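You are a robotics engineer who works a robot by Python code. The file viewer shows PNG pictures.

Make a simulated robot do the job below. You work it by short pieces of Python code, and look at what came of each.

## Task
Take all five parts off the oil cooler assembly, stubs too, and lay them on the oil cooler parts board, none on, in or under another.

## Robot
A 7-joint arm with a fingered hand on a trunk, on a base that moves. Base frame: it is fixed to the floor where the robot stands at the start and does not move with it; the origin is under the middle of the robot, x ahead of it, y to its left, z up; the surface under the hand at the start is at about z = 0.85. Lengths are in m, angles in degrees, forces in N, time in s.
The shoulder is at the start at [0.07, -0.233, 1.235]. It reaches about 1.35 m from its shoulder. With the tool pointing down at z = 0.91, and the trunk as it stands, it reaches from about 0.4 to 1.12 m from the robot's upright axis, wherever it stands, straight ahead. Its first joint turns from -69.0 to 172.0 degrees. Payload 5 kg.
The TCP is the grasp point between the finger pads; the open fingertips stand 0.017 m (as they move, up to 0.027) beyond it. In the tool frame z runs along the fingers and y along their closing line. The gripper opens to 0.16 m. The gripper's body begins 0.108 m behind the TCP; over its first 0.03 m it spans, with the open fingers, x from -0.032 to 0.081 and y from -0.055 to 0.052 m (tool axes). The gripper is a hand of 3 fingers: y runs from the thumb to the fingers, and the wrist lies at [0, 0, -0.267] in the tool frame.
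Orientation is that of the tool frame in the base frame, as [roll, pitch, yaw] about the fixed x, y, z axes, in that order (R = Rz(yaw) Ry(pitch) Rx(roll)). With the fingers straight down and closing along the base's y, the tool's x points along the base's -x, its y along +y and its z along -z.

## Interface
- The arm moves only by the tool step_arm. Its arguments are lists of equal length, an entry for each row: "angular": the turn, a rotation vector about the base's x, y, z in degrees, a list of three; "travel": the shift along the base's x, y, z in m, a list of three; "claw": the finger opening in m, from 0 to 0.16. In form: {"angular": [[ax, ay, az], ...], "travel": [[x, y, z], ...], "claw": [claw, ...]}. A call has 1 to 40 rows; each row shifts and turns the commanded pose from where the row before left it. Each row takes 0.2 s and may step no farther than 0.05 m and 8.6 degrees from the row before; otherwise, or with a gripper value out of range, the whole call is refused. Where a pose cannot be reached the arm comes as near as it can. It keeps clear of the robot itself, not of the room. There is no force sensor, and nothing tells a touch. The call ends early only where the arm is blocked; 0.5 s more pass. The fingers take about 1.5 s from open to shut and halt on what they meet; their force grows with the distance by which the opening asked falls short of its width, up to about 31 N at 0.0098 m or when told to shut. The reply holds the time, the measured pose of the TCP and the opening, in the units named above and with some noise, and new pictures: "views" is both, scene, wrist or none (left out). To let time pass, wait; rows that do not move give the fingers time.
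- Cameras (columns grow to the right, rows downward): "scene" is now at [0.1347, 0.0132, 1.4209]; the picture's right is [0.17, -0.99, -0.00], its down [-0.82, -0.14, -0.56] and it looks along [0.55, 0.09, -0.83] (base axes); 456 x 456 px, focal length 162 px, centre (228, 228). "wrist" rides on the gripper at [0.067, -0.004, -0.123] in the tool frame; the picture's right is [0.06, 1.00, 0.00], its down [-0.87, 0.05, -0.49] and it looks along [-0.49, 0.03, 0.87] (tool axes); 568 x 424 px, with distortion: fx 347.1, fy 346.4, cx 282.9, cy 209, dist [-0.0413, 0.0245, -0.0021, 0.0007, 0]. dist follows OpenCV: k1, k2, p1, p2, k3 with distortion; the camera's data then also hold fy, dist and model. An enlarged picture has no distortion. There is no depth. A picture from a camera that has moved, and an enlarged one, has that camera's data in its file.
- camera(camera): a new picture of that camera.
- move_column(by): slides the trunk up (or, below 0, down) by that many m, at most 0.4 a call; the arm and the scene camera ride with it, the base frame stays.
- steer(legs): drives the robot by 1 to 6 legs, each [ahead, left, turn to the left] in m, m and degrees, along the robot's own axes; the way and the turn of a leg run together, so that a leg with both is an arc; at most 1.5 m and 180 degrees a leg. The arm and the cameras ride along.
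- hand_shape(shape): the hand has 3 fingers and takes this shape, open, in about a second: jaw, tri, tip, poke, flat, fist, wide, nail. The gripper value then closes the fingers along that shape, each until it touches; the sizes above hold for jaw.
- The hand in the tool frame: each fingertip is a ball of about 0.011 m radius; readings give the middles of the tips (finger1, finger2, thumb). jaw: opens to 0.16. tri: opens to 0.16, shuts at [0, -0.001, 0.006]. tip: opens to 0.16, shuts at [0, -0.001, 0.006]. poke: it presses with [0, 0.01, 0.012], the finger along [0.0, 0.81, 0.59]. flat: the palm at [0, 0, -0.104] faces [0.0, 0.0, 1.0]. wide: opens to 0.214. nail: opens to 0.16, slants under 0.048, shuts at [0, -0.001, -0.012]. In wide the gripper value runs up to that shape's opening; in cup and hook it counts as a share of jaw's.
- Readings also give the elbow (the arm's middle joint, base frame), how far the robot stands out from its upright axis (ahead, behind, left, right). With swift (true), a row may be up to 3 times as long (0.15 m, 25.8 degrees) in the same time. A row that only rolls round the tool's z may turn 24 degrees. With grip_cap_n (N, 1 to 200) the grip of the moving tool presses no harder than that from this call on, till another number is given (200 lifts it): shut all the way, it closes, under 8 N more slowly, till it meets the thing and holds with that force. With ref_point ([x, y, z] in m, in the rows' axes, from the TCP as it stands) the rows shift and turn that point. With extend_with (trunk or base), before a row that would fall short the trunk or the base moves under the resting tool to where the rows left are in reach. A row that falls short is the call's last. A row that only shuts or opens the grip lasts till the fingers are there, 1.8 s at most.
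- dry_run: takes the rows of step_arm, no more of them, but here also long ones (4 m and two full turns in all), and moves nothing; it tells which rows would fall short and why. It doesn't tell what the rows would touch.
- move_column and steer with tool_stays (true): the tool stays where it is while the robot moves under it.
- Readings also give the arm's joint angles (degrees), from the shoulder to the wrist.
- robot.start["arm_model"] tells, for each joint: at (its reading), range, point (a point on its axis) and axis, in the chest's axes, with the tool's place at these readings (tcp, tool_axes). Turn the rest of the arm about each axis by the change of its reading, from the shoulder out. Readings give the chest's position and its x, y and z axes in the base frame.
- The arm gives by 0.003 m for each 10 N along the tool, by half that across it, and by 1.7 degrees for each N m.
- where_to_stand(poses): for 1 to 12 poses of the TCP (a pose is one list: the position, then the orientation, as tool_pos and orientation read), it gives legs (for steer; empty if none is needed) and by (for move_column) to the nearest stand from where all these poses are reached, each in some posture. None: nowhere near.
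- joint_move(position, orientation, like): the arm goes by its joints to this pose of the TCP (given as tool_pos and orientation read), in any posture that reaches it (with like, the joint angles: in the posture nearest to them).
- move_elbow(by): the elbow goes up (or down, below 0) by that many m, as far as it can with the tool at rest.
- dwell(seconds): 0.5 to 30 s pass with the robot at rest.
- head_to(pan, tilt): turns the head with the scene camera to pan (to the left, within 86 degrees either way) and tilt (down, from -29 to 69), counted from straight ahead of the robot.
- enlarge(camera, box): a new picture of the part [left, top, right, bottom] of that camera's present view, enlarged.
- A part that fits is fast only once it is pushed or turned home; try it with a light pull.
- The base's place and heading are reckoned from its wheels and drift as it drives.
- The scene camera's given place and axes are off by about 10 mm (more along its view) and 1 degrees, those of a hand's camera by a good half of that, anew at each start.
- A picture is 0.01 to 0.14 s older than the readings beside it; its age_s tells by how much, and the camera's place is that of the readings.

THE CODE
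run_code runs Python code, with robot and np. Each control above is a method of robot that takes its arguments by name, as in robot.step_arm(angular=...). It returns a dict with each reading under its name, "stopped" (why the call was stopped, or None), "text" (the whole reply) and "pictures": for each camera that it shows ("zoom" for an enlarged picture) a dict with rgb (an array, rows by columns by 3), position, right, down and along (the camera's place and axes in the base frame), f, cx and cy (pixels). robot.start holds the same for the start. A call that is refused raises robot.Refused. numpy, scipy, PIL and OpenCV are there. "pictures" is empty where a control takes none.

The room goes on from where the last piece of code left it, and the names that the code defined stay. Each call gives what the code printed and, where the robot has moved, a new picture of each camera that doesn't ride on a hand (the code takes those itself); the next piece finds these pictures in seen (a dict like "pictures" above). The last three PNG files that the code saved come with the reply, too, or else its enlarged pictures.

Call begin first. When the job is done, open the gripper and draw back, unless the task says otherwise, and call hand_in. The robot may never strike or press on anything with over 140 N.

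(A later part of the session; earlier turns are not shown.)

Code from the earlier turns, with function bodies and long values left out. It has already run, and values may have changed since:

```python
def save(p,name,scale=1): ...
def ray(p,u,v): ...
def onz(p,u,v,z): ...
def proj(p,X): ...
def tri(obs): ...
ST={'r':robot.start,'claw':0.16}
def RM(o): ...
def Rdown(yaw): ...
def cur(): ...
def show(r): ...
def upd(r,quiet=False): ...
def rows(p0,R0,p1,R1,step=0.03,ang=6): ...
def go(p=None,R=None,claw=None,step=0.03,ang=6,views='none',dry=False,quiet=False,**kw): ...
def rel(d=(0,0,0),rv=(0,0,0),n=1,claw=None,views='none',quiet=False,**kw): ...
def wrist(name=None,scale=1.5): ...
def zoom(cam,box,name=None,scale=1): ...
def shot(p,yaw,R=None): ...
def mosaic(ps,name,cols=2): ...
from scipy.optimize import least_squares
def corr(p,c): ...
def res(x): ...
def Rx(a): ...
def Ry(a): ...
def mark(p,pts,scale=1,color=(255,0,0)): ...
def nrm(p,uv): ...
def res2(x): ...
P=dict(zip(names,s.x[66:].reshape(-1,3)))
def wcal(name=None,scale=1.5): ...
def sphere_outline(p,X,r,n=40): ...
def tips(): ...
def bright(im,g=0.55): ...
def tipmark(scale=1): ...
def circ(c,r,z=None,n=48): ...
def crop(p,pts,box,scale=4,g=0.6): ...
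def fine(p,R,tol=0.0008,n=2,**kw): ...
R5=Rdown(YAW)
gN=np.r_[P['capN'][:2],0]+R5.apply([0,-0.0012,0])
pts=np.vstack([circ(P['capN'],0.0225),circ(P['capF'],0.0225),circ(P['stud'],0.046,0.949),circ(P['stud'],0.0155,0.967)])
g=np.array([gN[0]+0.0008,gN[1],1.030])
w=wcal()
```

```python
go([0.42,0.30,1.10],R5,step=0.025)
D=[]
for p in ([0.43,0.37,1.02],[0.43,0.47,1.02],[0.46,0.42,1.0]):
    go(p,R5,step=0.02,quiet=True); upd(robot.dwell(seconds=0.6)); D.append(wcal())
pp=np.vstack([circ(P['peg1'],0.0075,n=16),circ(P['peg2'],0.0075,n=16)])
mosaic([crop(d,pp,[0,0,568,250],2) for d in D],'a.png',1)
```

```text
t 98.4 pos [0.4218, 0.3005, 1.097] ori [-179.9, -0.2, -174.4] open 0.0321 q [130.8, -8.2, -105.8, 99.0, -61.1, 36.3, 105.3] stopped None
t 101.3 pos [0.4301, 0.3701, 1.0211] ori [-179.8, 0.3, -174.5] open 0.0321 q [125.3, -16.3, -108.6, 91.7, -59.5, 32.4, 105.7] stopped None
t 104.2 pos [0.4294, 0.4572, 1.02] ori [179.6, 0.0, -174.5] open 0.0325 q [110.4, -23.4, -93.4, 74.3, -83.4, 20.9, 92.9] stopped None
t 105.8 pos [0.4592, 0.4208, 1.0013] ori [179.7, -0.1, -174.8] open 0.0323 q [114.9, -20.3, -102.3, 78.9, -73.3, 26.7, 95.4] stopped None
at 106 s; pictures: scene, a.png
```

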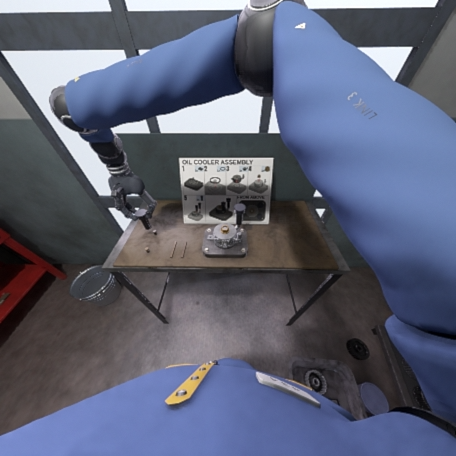

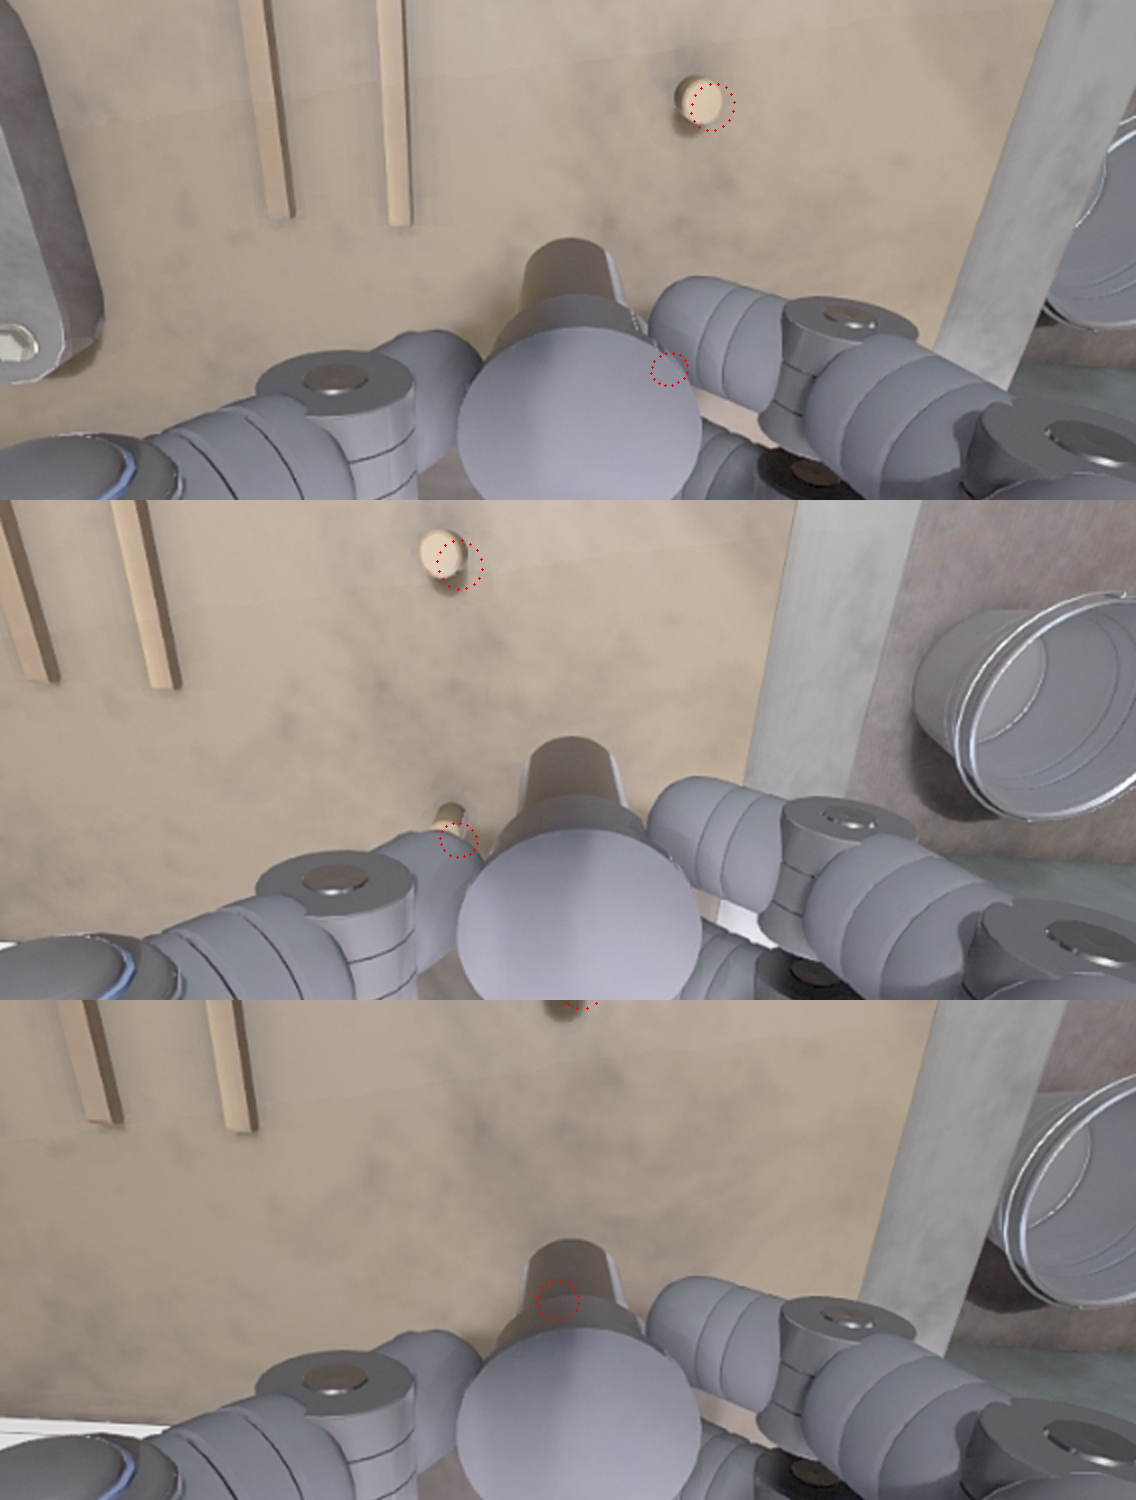

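```python
print(tri([(D[0],703/2,101/2),(D[1],440/2,54/2)]))
go([0.48,0.40,1.02],R5,step=0.02)
r=upd(robot.move_column(by=-0.1,tool_stays=True)); print(r['elbow'])
go([0.382,0.415,0.935],R5,dry=True); go([0.482,0.42,0.935],R5,dry=True)
```

```text
(array([0.3795, 0.4099, 0.8877]), [array([ 0.2, -0.6]), array([-0.1,  0.7])])
t 106.7 pos [0.4794, 0.4001, 1.0201] ori [-179.7, -0.1, -174.6] open 0.0323 q [118.5, -18.7, -105.2, 79.6, -70.6, 30.7, 94.6] stopped None
t 108.8 pos [0.4794, 0.3996, 1.0203] ori [-179.7, 0.0, -174.6] open 0.0323 q [125.6, -18.4, -102.8, 76.4, -74.2, 38.2, 90.9] stopped None
[0.3603, -0.0216, 1.4341]
every row is in reach
fingertips at the last pose, as now bent (base frame): [[0.366, 0.439, 0.929], [0.395, 0.444, 0.929], [0.385, 0.388, 0.93]]
every row is in reach
fingertips at the last pose, as now bent (base frame): [[0.466, 0.444, 0.929], [0.495, 0.448, 0.929], [0.486, 0.393, 0.931]]
at 109 s; pictures: scene
```

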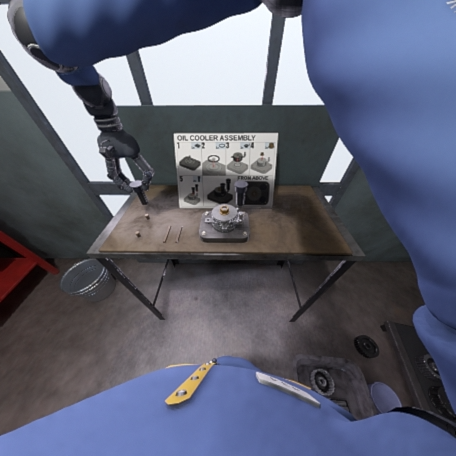

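```python
D=[]
for p in ([0.52,0.385,1.0],[0.52,0.445,1.0],[0.51,0.42,0.985]):
    go(p,R5,step=0.02,quiet=True); upd(robot.dwell(seconds=0.6)); d=wcal(); d['st']=ST['r']; D.append(d)
mosaic([crop(d,pp,[140,0,430,280],3) for d in D[:2]],'a.png',2)
save(crop(D[2],pp,[180,40,400,280],4),'b.png')
```

```text
t 110.9 pos [0.5217, 0.3844, 1.0] ori [179.9, 0.2, -174.8] open 0.0322 q [125.8, -17.9, -108.5, 75.2, -69.0, 40.0, 89.7] stopped None
t 113.2 pos [0.5187, 0.4386, 0.9996] ori [179.8, 0.0, -174.2] open 0.032 q [118.3, -23.5, -99.4, 62.6, -83.4, 32.3, 80.1] stopped None
t 114.7 pos [0.5107, 0.4196, 0.9845] ori [179.9, 0.0, -174.7] open 0.0319 q [120.6, -21.0, -103.1, 69.7, -76.8, 35.0, 86.2] stopped None
at 115 s; pictures: scene, a.png, b.png
```

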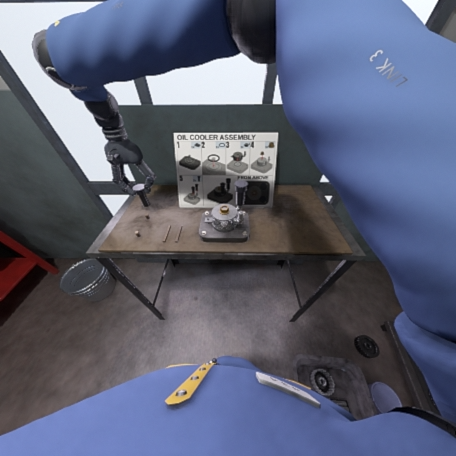

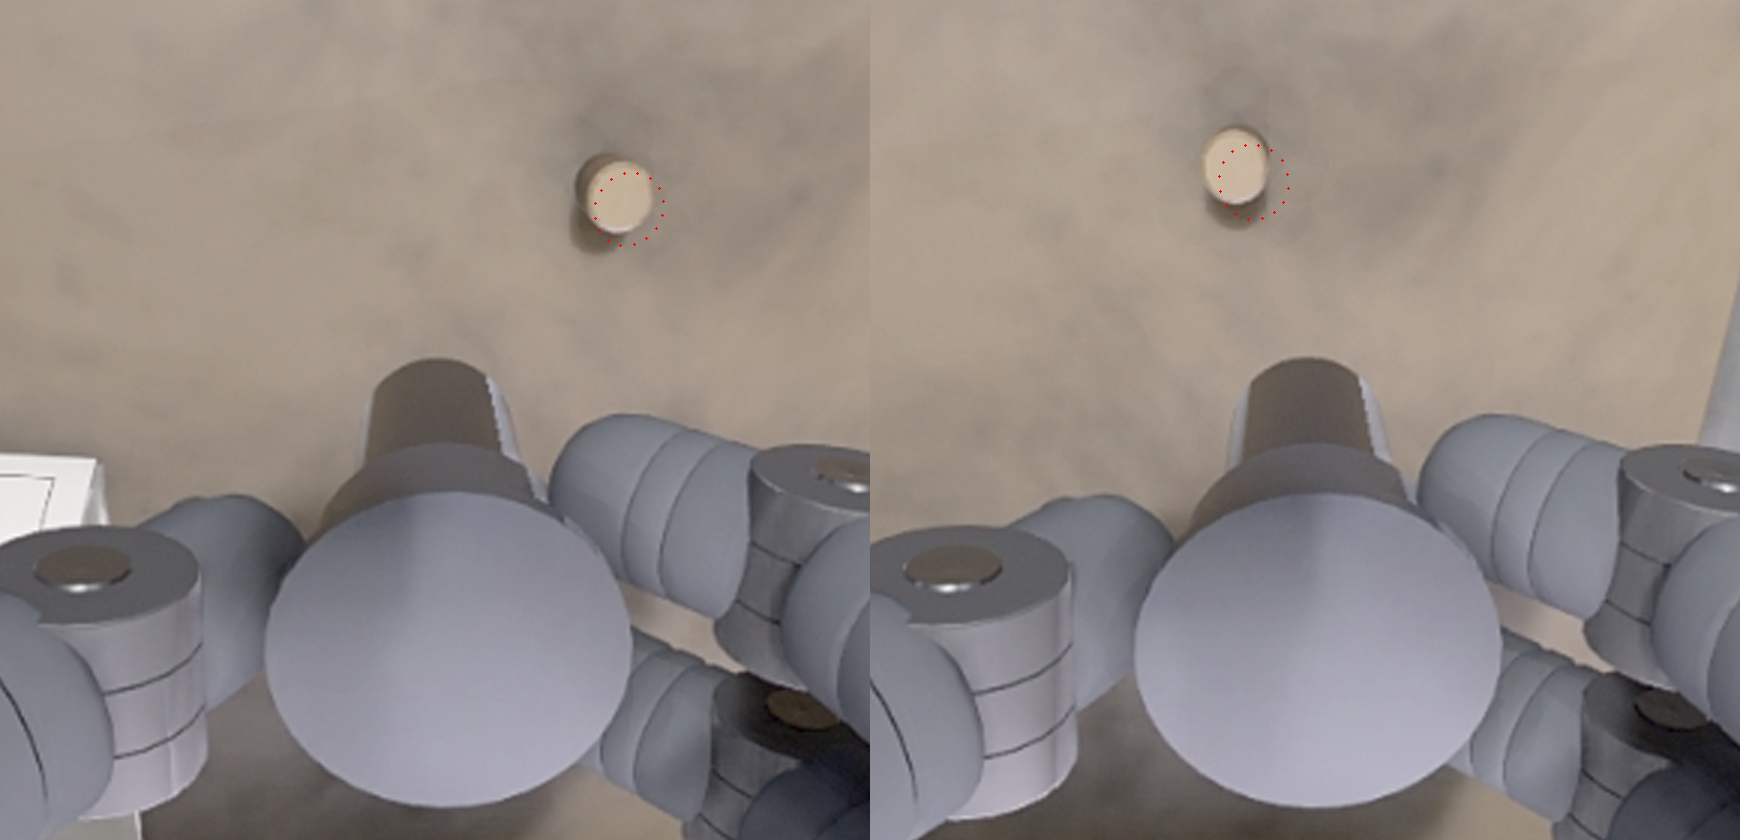

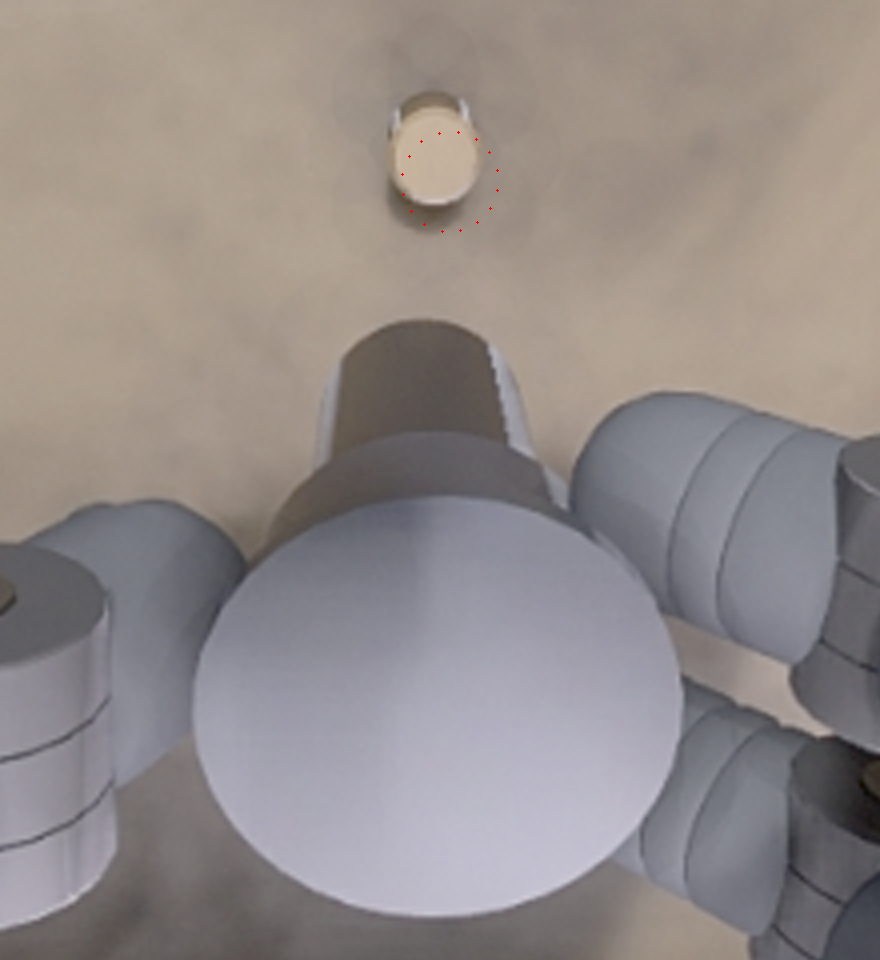

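```python
def uc(pts,box,s): return [((u+0.5)/s-0.5+box[0],(v+0.5)/s-0.5+box[1]) for u,v in pts]
o=[(D[0],*uc([(620,197)],[140,0],3)[0]),(D[1],*uc([(1236-870,166)],[140,0],3)[0]),(D[2],*uc([(435,156)],[180,40],4)[0])]
print(tri(o))
for z in (0.88,0.885,0.89): print(z,[onz(*a,z) for a in o])
def fitc(p,uv,z):
    X=np.array([onz(p,u,v,z) for u,v in uv])[:,:2]
    s=least_squares(lambda c:np.linalg.norm(X-c[:2],axis=1)-c[2],np.r_[X.mean(0),0.01]); return s.x
tcp=np.array(D[2]['st']['tool_pos'])
cap=uc([(440,496),(194,700),(683,700),(440,916)],[180,40],4)
bot=uc([(424,320),(380,329),(345,355),(470,332),(500,358),(328,390),(516,388)],[180,40],4)
for dz in (0.006,0.009,0.012): print('cap',dz,fitc(D[2],cap,tcp[2]+dz)-[*tcp[:2],0])
for dz in (-0.074,-0.079,-0.084): print('bot',dz,fitc(D[2],bot,tcp[2]+dz)-[*tcp[:2],0])
pg=uc([(435,107),(391,156),(479,156),(435,205)],[180,40],4); print('peg',fitc(D[2],pg,0.885))
```

```text
(array([0.4791, 0.42  , 0.8838]), [array([ 0.1, -1.2]), array([ 0.8, -0.2]), array([-0.9,  1.4])])
0.88 [array([0.4802, 0.4208, 0.88  ]), array([0.4797, 0.4194, 0.88  ]), array([0.4788, 0.4205, 0.88  ])]
0.885 [array([0.4797, 0.4198, 0.885 ]), array([0.4792, 0.4196, 0.885 ]), array([0.4781, 0.4203, 0.885 ])]
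0.89 [array([0.4793, 0.4189, 0.89  ]), array([0.4787, 0.4197, 0.89  ]), array([0.4773, 0.4201, 0.89  ])]
cap 0.006 [0.0033 0.0049 0.0236]
cap 0.009 [0.0015 0.0046 0.0229]
cap 0.012 [-0.0002  0.0042  0.0223]
bot -0.074 [-0.0004  0.0035  0.0142]
bot -0.079 [0.0012 0.0039 0.0145]
bot -0.084 [0.0029 0.0042 0.0149]
peg [0.4782 0.4203 0.0068]
at 115 s; pictures: none, as the robot has not moved
```

```python
t1=np.array([0.478,0.4164,0.968])
go(t1+[0,0,0.012],R5,step=0.01); go(t1,R5,step=0.004); fine(t1,R5,tol=0.0007,n=3)
upd(robot.head_to(pan=33,tilt=38),True)
def szoom(X,half=38,name='b.png',scale=2):
    p=robot.camera(camera='scene')['pictures']['scene']; u,v=proj(p,X)[0]
    u=min(max(u,half),456-half); v=min(max(v,half),456-half)
    return zoom('scene',[u-half,v-half,u+half,v+half],name,scale)
z=szoom([0.478,0.42,0.90],25)
w=wcal(); save(crop(w,pp,[180,40,400,280],4),'a.png')
```

```text
t 115.9 pos [0.4772, 0.4156, 0.9798] ori [180.0, 0.1, -174.7] open 0.032 q [124.6, -20.2, -105.7, 76.8, -69.3, 37.6, 94.1] stopped None
t 116.9 pos [0.4784, 0.4167, 0.9686] ori [180.0, 0.0, -174.7] open 0.032 q [123.7, -20.4, -105.9, 76.8, -69.0, 36.8, 94.3] stopped None
t 117.8 pos [0.4779, 0.4159, 0.9677] ori [179.9, 0.0, -174.7] open 0.032 q [123.6, -20.3, -105.9, 76.9, -69.0, 36.7, 94.3] stopped None
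at 119 s; pictures: scene, b.png, a.png
```

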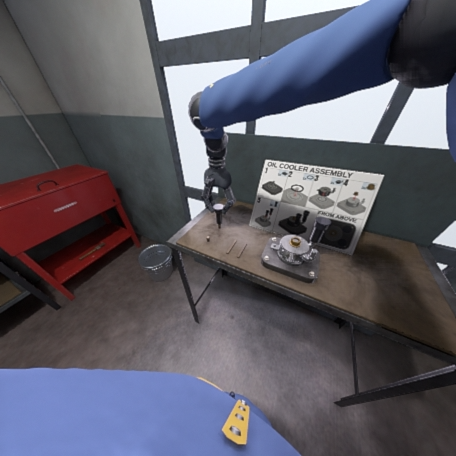

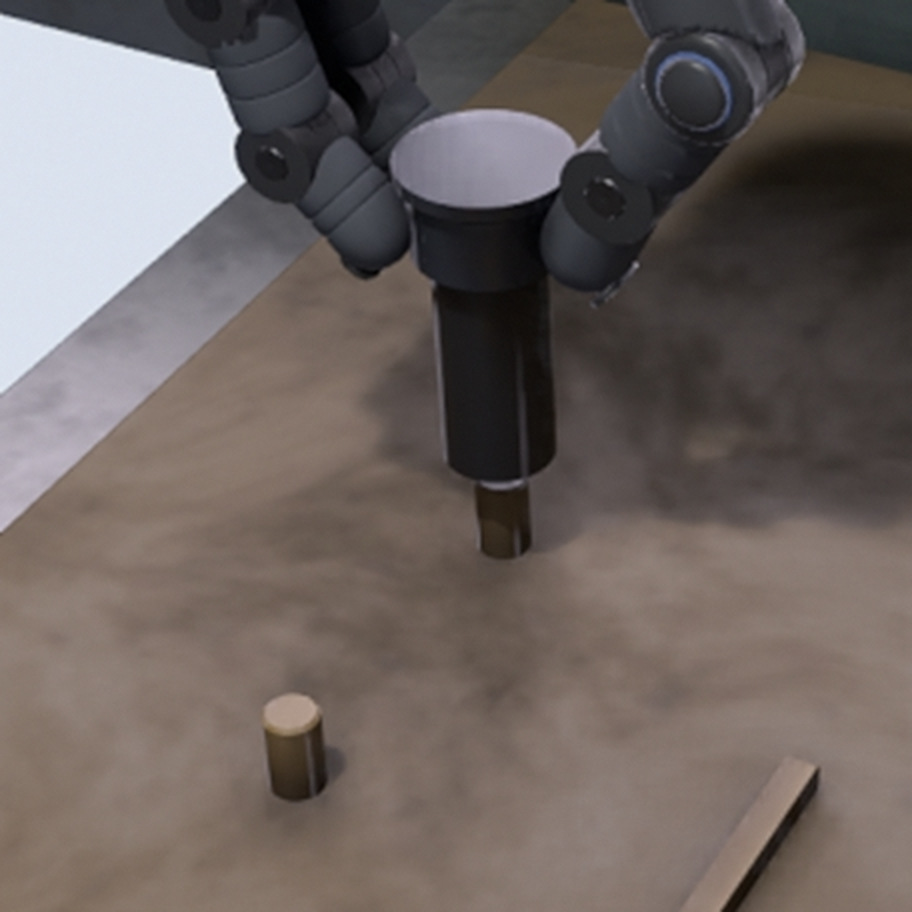

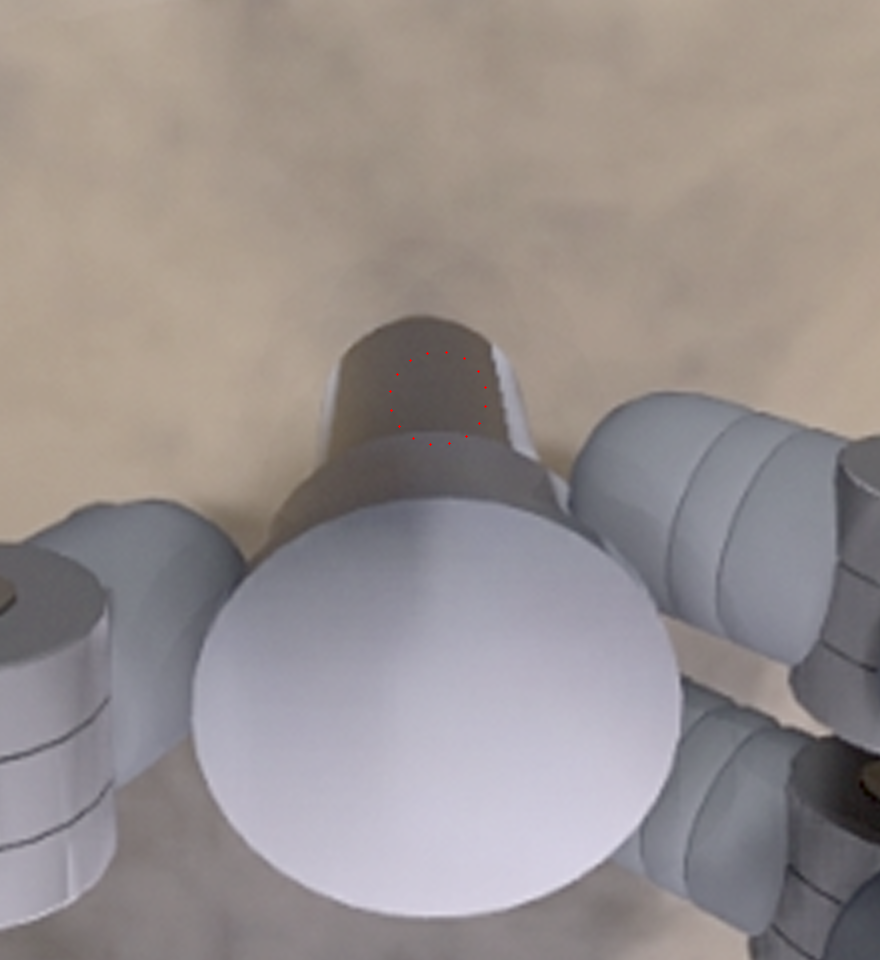

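```python
rel([0,0,-0.015],n=8)
z=szoom([0.478,0.42,0.90],25)
w=wcal(); save(crop(w,pp,[180,40,400,280],4),'a.png')
```

```text
t 121.2 pos [0.4802, 0.4179, 0.9525] ori [180.0, 0.0, -174.7] open 0.032 q [122.5, -20.4, -106.3, 77.2, -68.6, 35.5, 94.8] stopped None
at 121 s; pictures: scene, b.png, a.png
```

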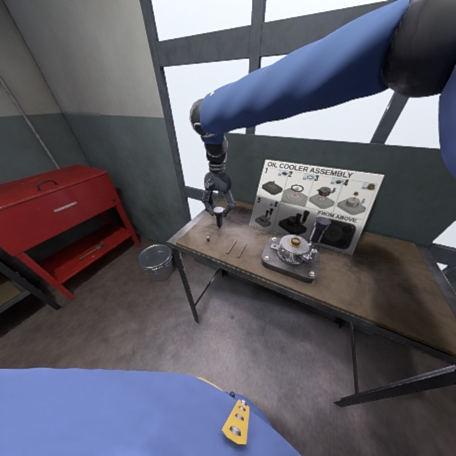

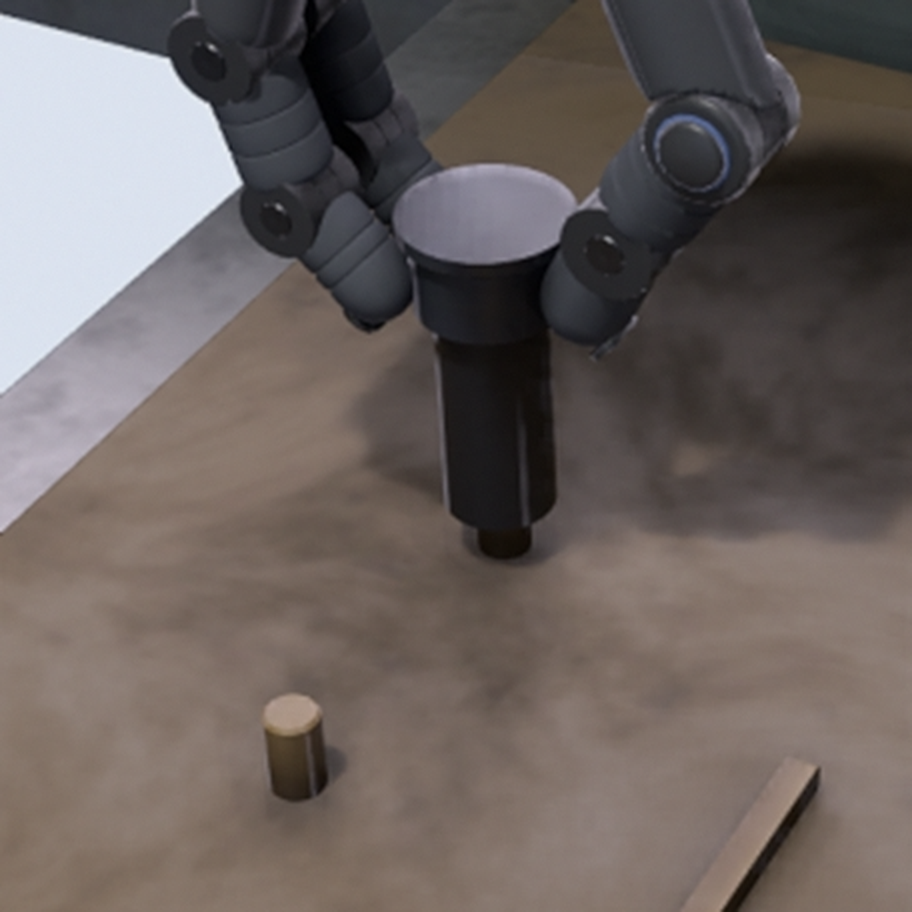

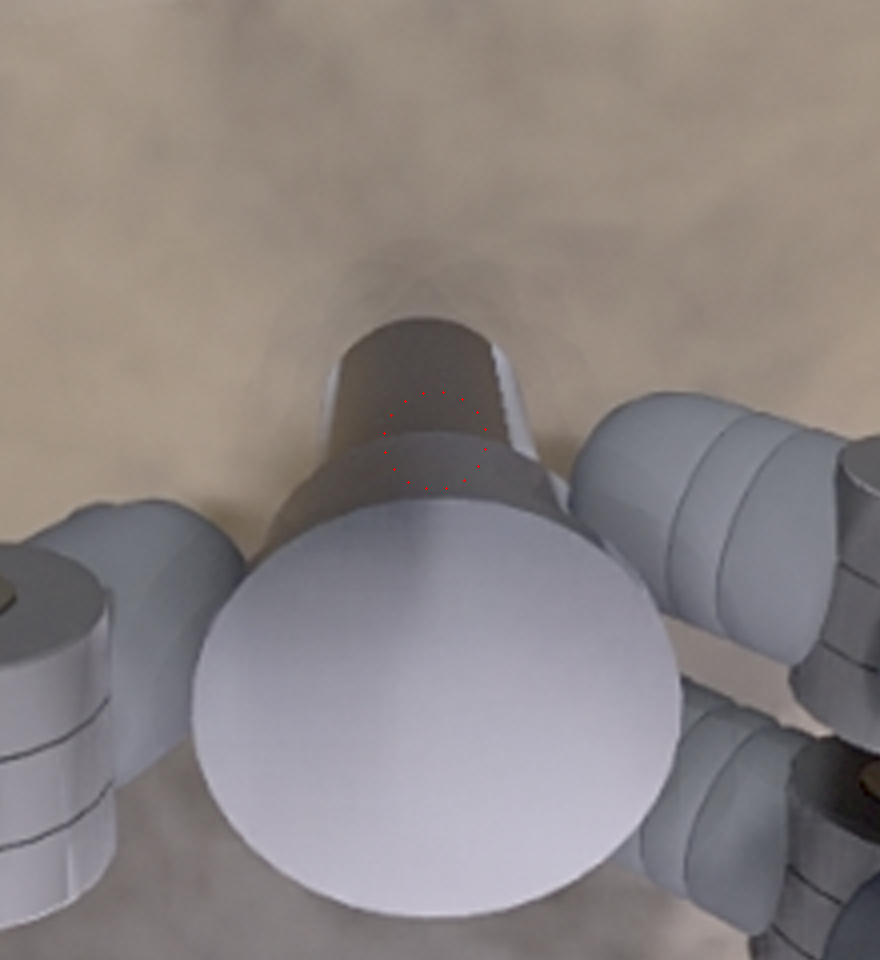

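```python
rel([0,0,-0.0125],n=6)
z=szoom([0.478,0.42,0.90],25,'a.png')
rel(claw=0.07); upd(robot.dwell(seconds=0.5))
rel([0,0,0.08],n=5)
z=szoom([0.478,0.42,0.90],25,'b.png')
```

```text
t 123.4 pos [0.4776, 0.4164, 0.9404] ori [179.9, 0.0, -174.7] open 0.032 q [121.5, -20.4, -106.4, 77.7, -68.3, 34.4, 95.2] stopped None
t 124.7 pos [0.4784, 0.4172, 0.9409] ori [179.9, 0.0, -174.7] open 0.0688 q [121.6, -20.4, -106.4, 77.6, -68.3, 34.5, 95.2] stopped None
t 125.2 pos [0.4784, 0.4172, 0.9409] ori [179.9, 0.0, -174.7] open 0.0689 q [121.6, -20.4, -106.4, 77.6, -68.3, 34.5, 95.2] stopped None
t 126.7 pos [0.4773, 0.4154, 1.0204] ori [179.9, 0.0, -174.7] open 0.0689 q [127.2, -20.0, -104.6, 75.0, -71.3, 40.5, 92.0] stopped None
at 127 s; pictures: scene, a.png, b.png
```

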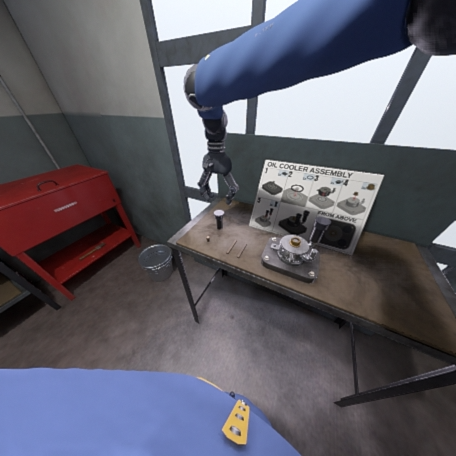

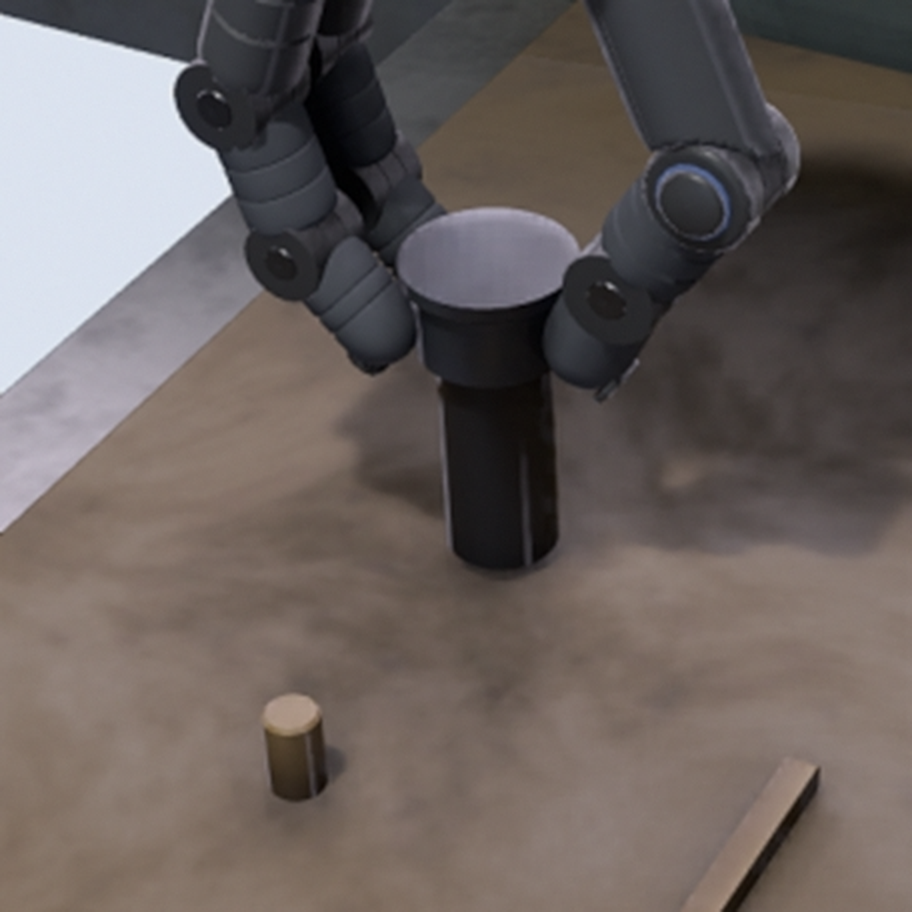

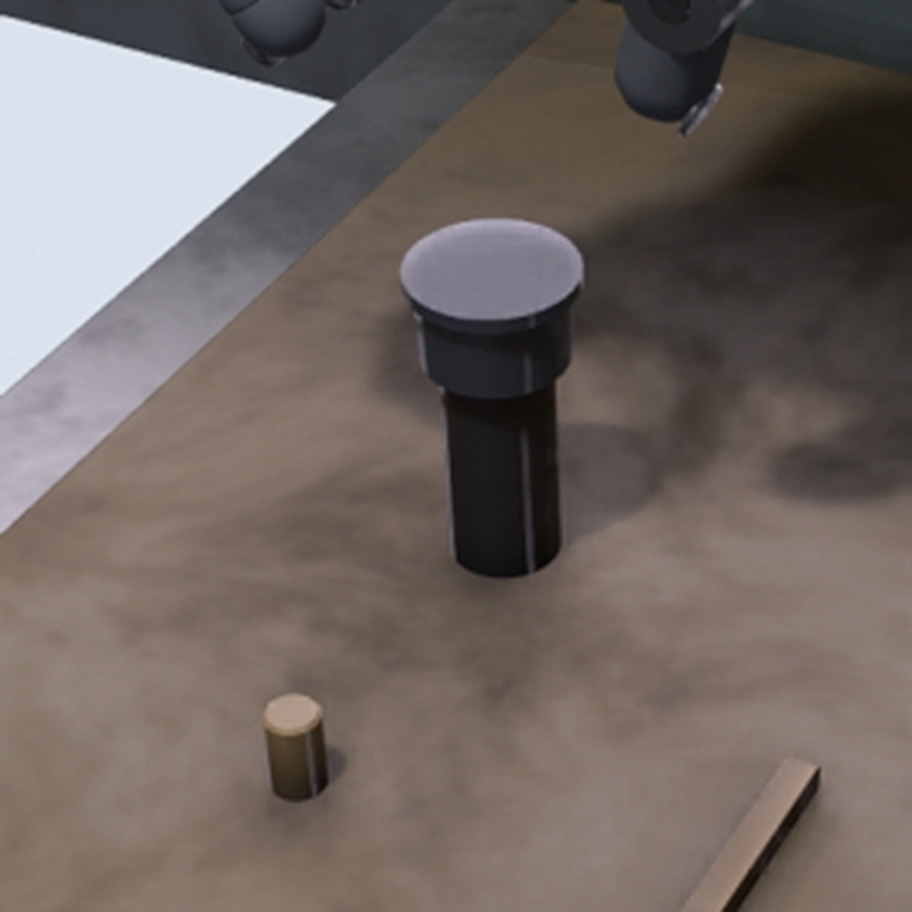

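```python
go([0.46,0.36,1.10],R5,step=0.025)
gF=np.r_[P['capF'][:2],0]+R5.apply([0,-0.0012,0])+[0.0008,0,0]
go([gF[0],gF[1],1.10],R5,claw=0.07)
go([gF[0],gF[1],1.07],R5,step=0.01); fine(np.array([gF[0],gF[1],1.07]),R5)
upd(robot.head_to(pan=7,tilt=35),True)
w=wcal()
pts=np.vstack([circ(P['capF'],0.0222),circ(P['stud'],0.046,0.949),circ(P['stud'],0.0155,0.967)])
save(crop(w,pts,[0,0,568,424],2),'a.png')
z=szoom([0.47,0.06,0.98],45,'b.png',1.5)
```

```text
t 128.0 pos [0.4624, 0.3614, 1.1009] ori [179.9, 0.0, -174.7] open 0.0689 q [134.7, -13.8, -104.0, 81.7, -69.9, 46.2, 93.3] stopped None
t 131.5 pos [0.5061, 0.0308, 1.098] ori [-179.8, -0.1, -174.2] open 0.069 q [136.6, 16.9, -110.8, 107.8, -70.8, 40.3, 83.6] stopped None
t 132.4 pos [0.5056, 0.0304, 1.0717] ori [180.0, 0.1, -174.7] open 0.069 q [134.4, 17.4, -110.6, 109.5, -69.7, 37.3, 85.9] stopped None
t 134.3 pos [0.5079, 0.0318, 1.0697] ori [-179.9, -0.3, -174.6] open 0.069 q [134.2, 17.0, -110.7, 108.8, -70.0, 37.7, 85.4] stopped None
at 136 s; pictures: scene, a.png, b.png
```

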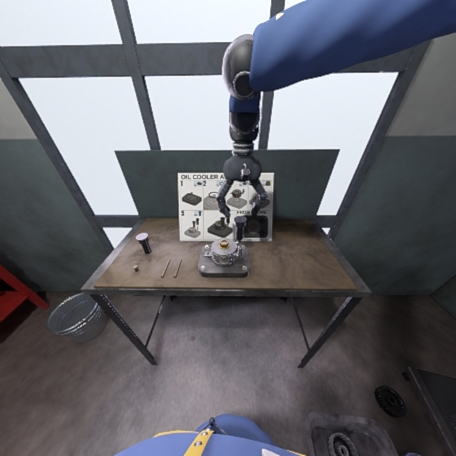

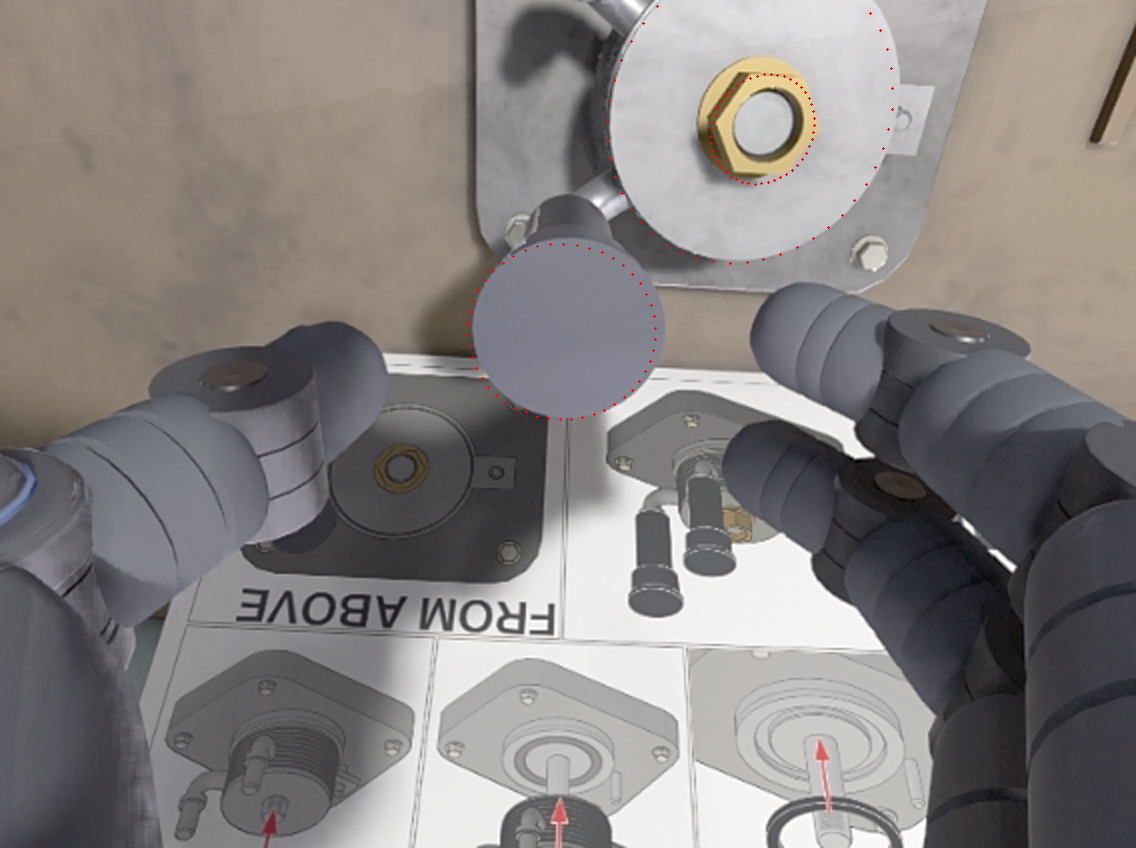

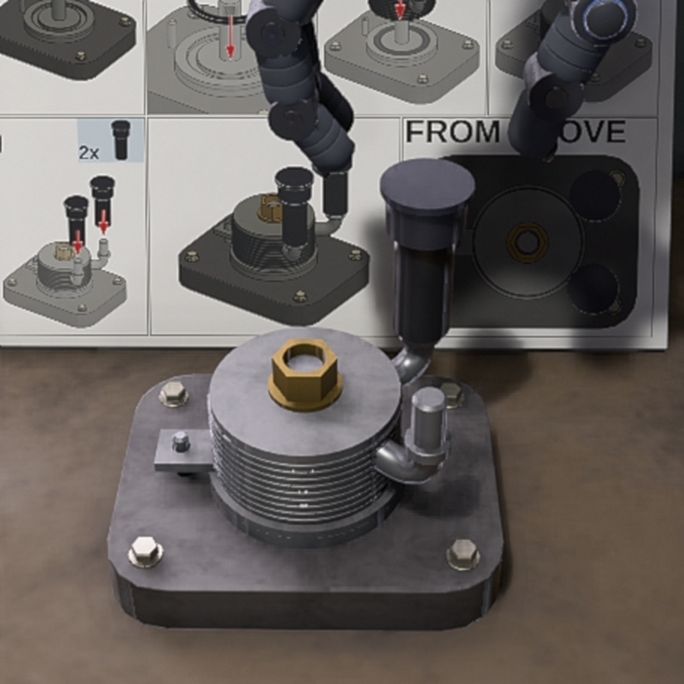

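```python
g=np.array([gF[0],gF[1]+0.0012,1.030])
go(g,R5,step=0.01); fine(g,R5)
rel(claw=0.05); rel(claw=0.0); upd(robot.dwell(seconds=0.5)); print(ST['r']['fingertips'])
r=rel([0,0,0.015],n=8)
if r['tool_pos'][2]>1.041 and r['opening']>0.028:
    rel([0,0,0.025],n=8); rel([0,0,0.03],n=4)
w=wcal(); save(crop(w,pts,[0,0,568,424],2),'a.png')
z=szoom([0.47,0.06,0.98],45,'b.png',1.5)
```

```text
t 137.6 pos [0.5068, 0.0331, 1.0312] ori [179.6, 0.1, -174.8] open 0.069 q [131.6, 17.4, -111.2, 111.0, -67.9, 33.8, 87.7] stopped None
t 139.7 pos [0.507, 0.0309, 1.0297] ori [-180.0, -0.1, -174.7] open 0.069 q [131.6, 17.3, -111.3, 111.1, -68.2, 33.9, 87.6] stopped None
t 140.6 pos [0.507, 0.0309, 1.0297] ori [-180.0, -0.1, -174.7] open 0.05 q [131.6, 17.3, -111.3, 111.1, -68.2, 33.9, 87.6] stopped None
t 142.0 pos [0.506, 0.0294, 1.0309] ori [179.9, -0.2, -174.7] open 0.0323 q [131.6, 17.3, -111.3, 111.1, -68.1, 33.8, 87.6] stopped None
t 142.5 pos [0.506, 0.0296, 1.0309] ori [-180.0, -0.2, -174.7] open 0.0324 q [131.6, 17.3, -111.3, 111.1, -68.1, 33.8, 87.6] stopped None
[[0.0148, 0.0258, 0.0062], [-0.0147, 0.0249, 0.0064], [0.0002, -0.0269, 0.0041]]
t 144.4 pos [0.5067, 0.0316, 1.0451] ori [-180.0, -0.1, -174.7] open 0.0324 q [133.0, 17.1, -111.5, 110.4, -68.2, 35.4, 87.1] stopped None
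t 146.3 pos [0.5068, 0.0311, 1.0696] ori [-180.0, -0.1, -174.7] open 0.0324 q [134.4, 17.2, -110.8, 109.3, -69.6, 37.4, 85.8] stopped None
t 147.6 pos [0.5064, 0.0323, 1.102] ori [-179.9, -0.2, -174.7] open 0.0324 q [136.7, 16.8, -110.9, 107.6, -70.6, 40.4, 84.1] stopped None
at 148 s; pictures: scene, a.png, b.png
```

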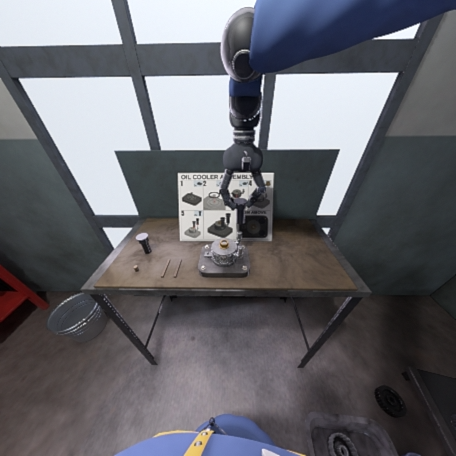

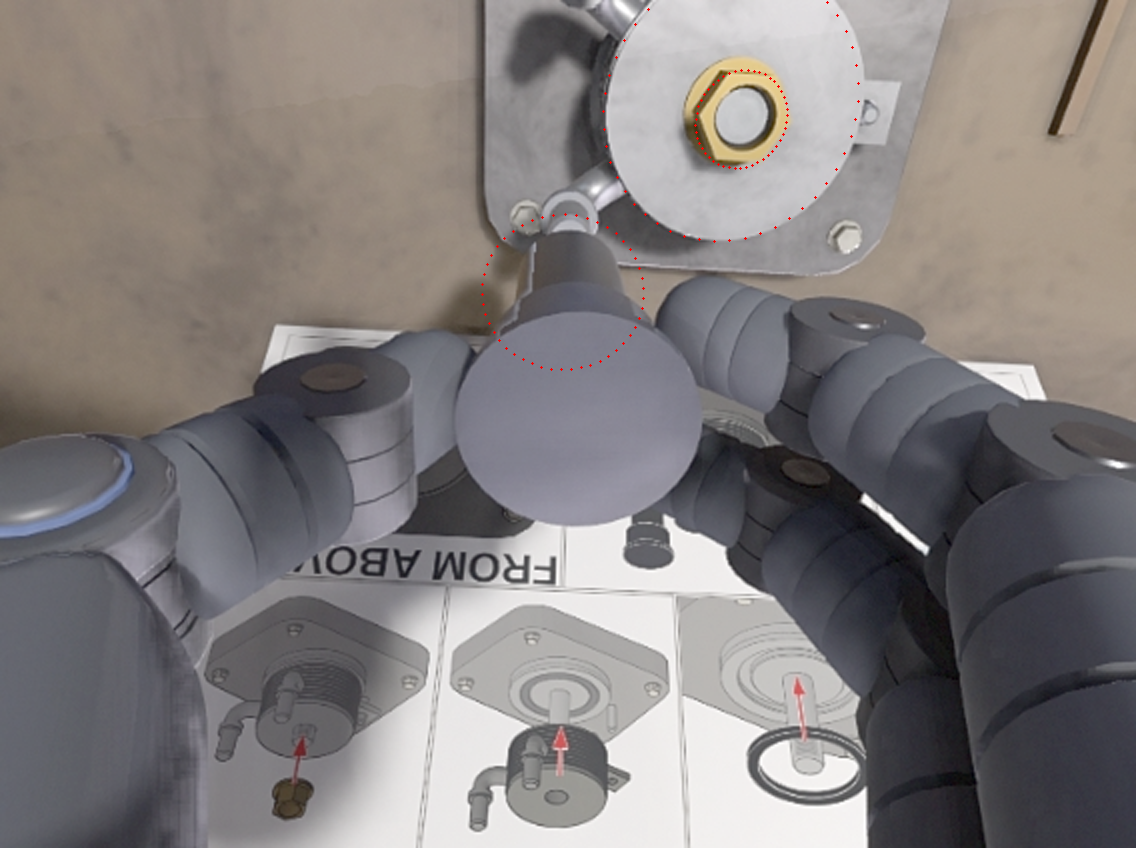

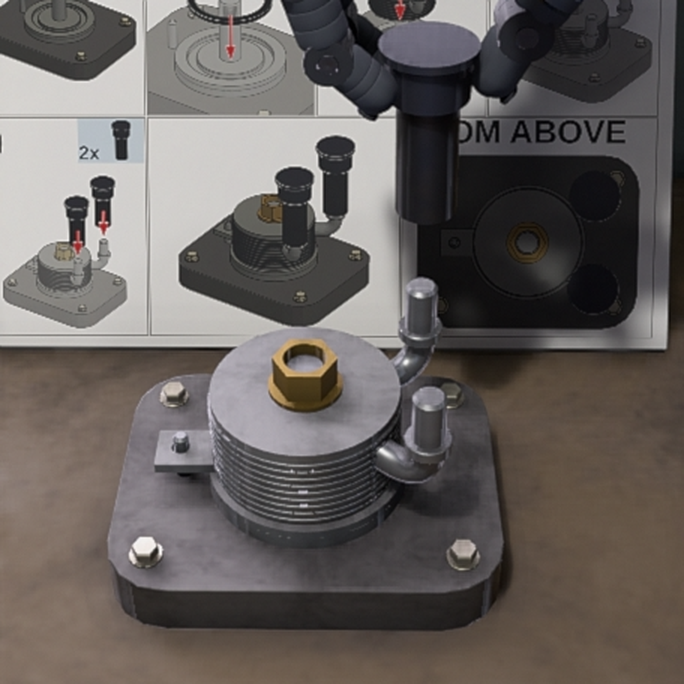

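```python
go([0.40,0.30,1.10],R5,step=0.025)
go([0.402,0.408,1.04],R5,step=0.02)
go([0.402,0.408,0.985],R5,step=0.012); upd(robot.dwell(seconds=0.6)); d=wcal(); d['st']=ST['r']
save(crop(d,pp,[180,40,400,280],4),'a.png')
upd(robot.head_to(pan=36,tilt=40),True)
```

```text
t 150.6 pos [0.3988, 0.2985, 1.098] ori [-179.9, -0.2, -174.7] open 0.0323 q [134.7, -6.3, -98.6, 96.4, -69.6, 42.2, 101.9] stopped None
t 153.2 pos [0.4035, 0.4073, 1.0411] ori [-179.9, 0.2, -174.2] open 0.0323 q [131.1, -18.0, -100.4, 84.7, -68.8, 40.4, 101.1] stopped None
t 154.6 pos [0.4004, 0.409, 0.9854] ori [-179.8, 0.2, -174.7] open 0.0323 q [126.8, -18.7, -101.4, 86.7, -67.5, 35.6, 103.7] stopped None
t 155.2 pos [0.4011, 0.4084, 0.9853] ori [-179.8, 0.2, -174.7] open 0.0323 q [126.8, -18.6, -101.4, 86.8, -67.5, 35.5, 103.7] stopped None
at 156 s; pictures: scene, a.png
```

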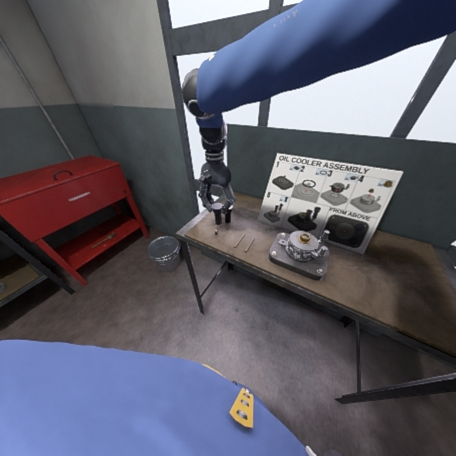

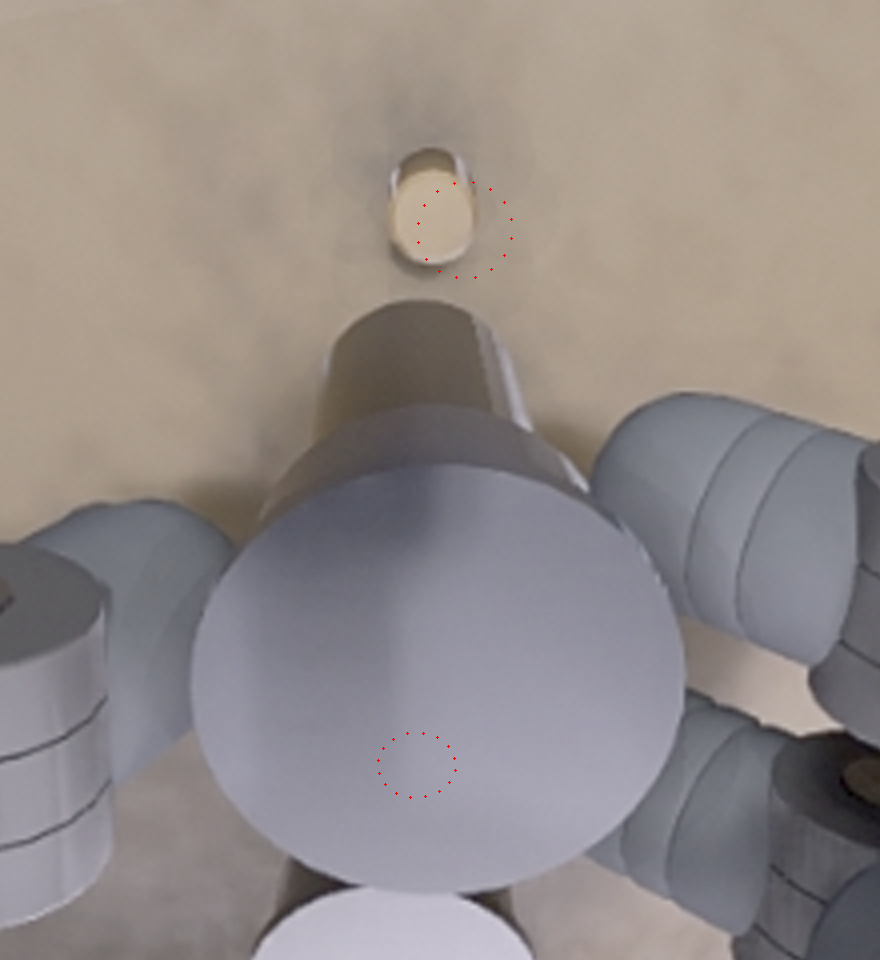

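```python
tcp=np.array(d['st']['tool_pos'])
bot=uc([(420,300),(376,309),(338,340),(470,315),(496,340),(322,378),(514,375)],[180,40],4)
b=fitc(d,bot,tcp[2]-0.077); pg=fitc(d,uc([(432,168),(389,216),(475,216),(432,264)],[180,40],4),0.884)
print(b-[*tcp[:2],0],pg)
t2=np.r_[pg[:2]-(b[:2]-tcp[:2]),0.968]; print(t2)
go(t2+[0,0,0.012],R5,step=0.01); go(t2,R5,step=0.004); fine(t2,R5,tol=0.0008,n=3)
z=szoom([0.378,0.41,0.90],25)
```

```text
[-0.0007  0.0022  0.0142] [0.3794 0.4095 0.0069]
[0.3801 0.4073 0.968 ]
t 157.4 pos [0.381, 0.4078, 0.98] ori [179.8, -0.1, -174.8] open 0.0323 q [126.6, -18.3, -100.4, 89.5, -66.6, 34.5, 106.6] stopped None
t 158.5 pos [0.38, 0.4083, 0.9674] ori [179.8, -0.2, -174.8] open 0.0323 q [125.7, -18.4, -100.8, 89.8, -66.3, 33.6, 106.9] stopped None
t 161.5 pos [0.3792, 0.4089, 0.9684] ori [179.9, -0.5, -174.7] open 0.0323 q [125.7, -18.6, -100.7, 89.4, -66.5, 33.9, 106.7] stopped None
at 162 s; pictures: scene, b.png
```

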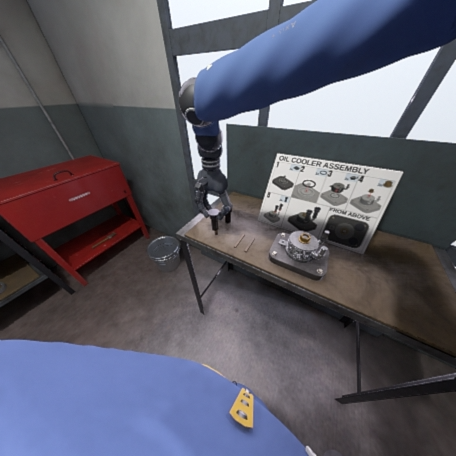

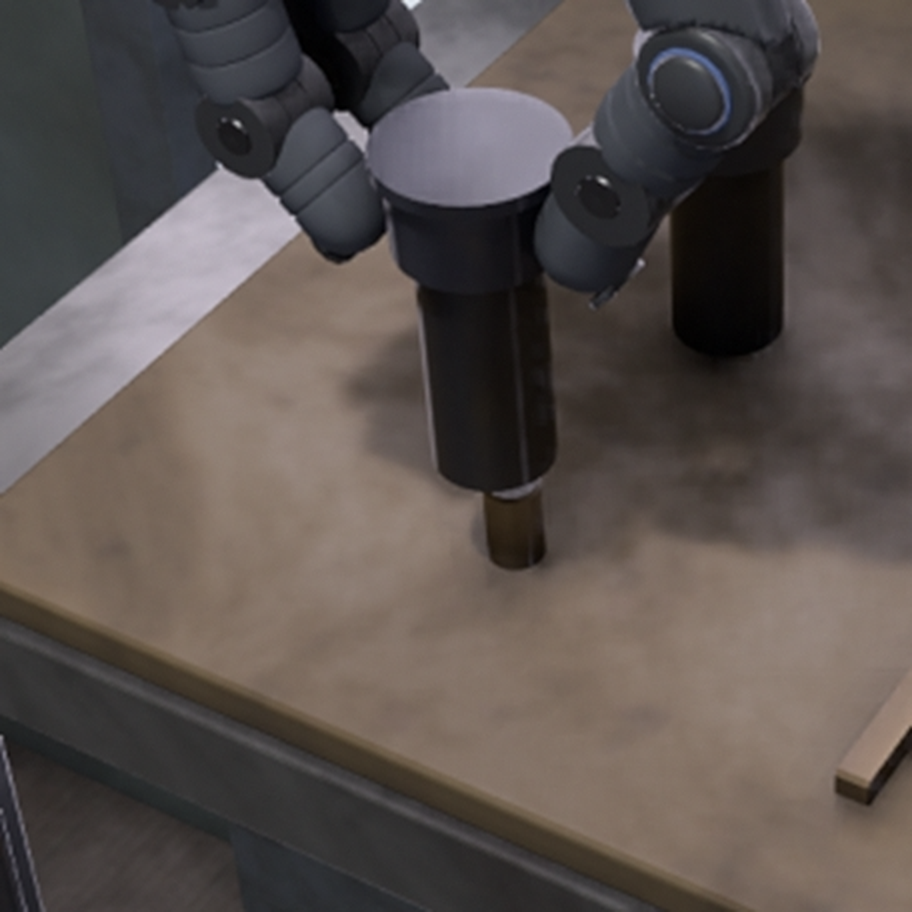

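```python
rel([0.002,-0.0024,0],n=2); upd(robot.dwell(seconds=0.5))
z=szoom([0.378,0.41,0.90],25)
```

```text
t 162.2 pos [0.3827, 0.4085, 0.9688] ori [179.8, -0.5, -174.7] open 0.0323 q [125.7, -18.4, -100.8, 89.5, -66.5, 33.9, 106.5] stopped None
t 162.7 pos [0.3826, 0.4085, 0.9685] ori [179.8, -0.5, -174.7] open 0.0323 q [125.7, -18.4, -100.8, 89.5, -66.5, 33.9, 106.5] stopped None
at 163 s; pictures: scene, b.png
```

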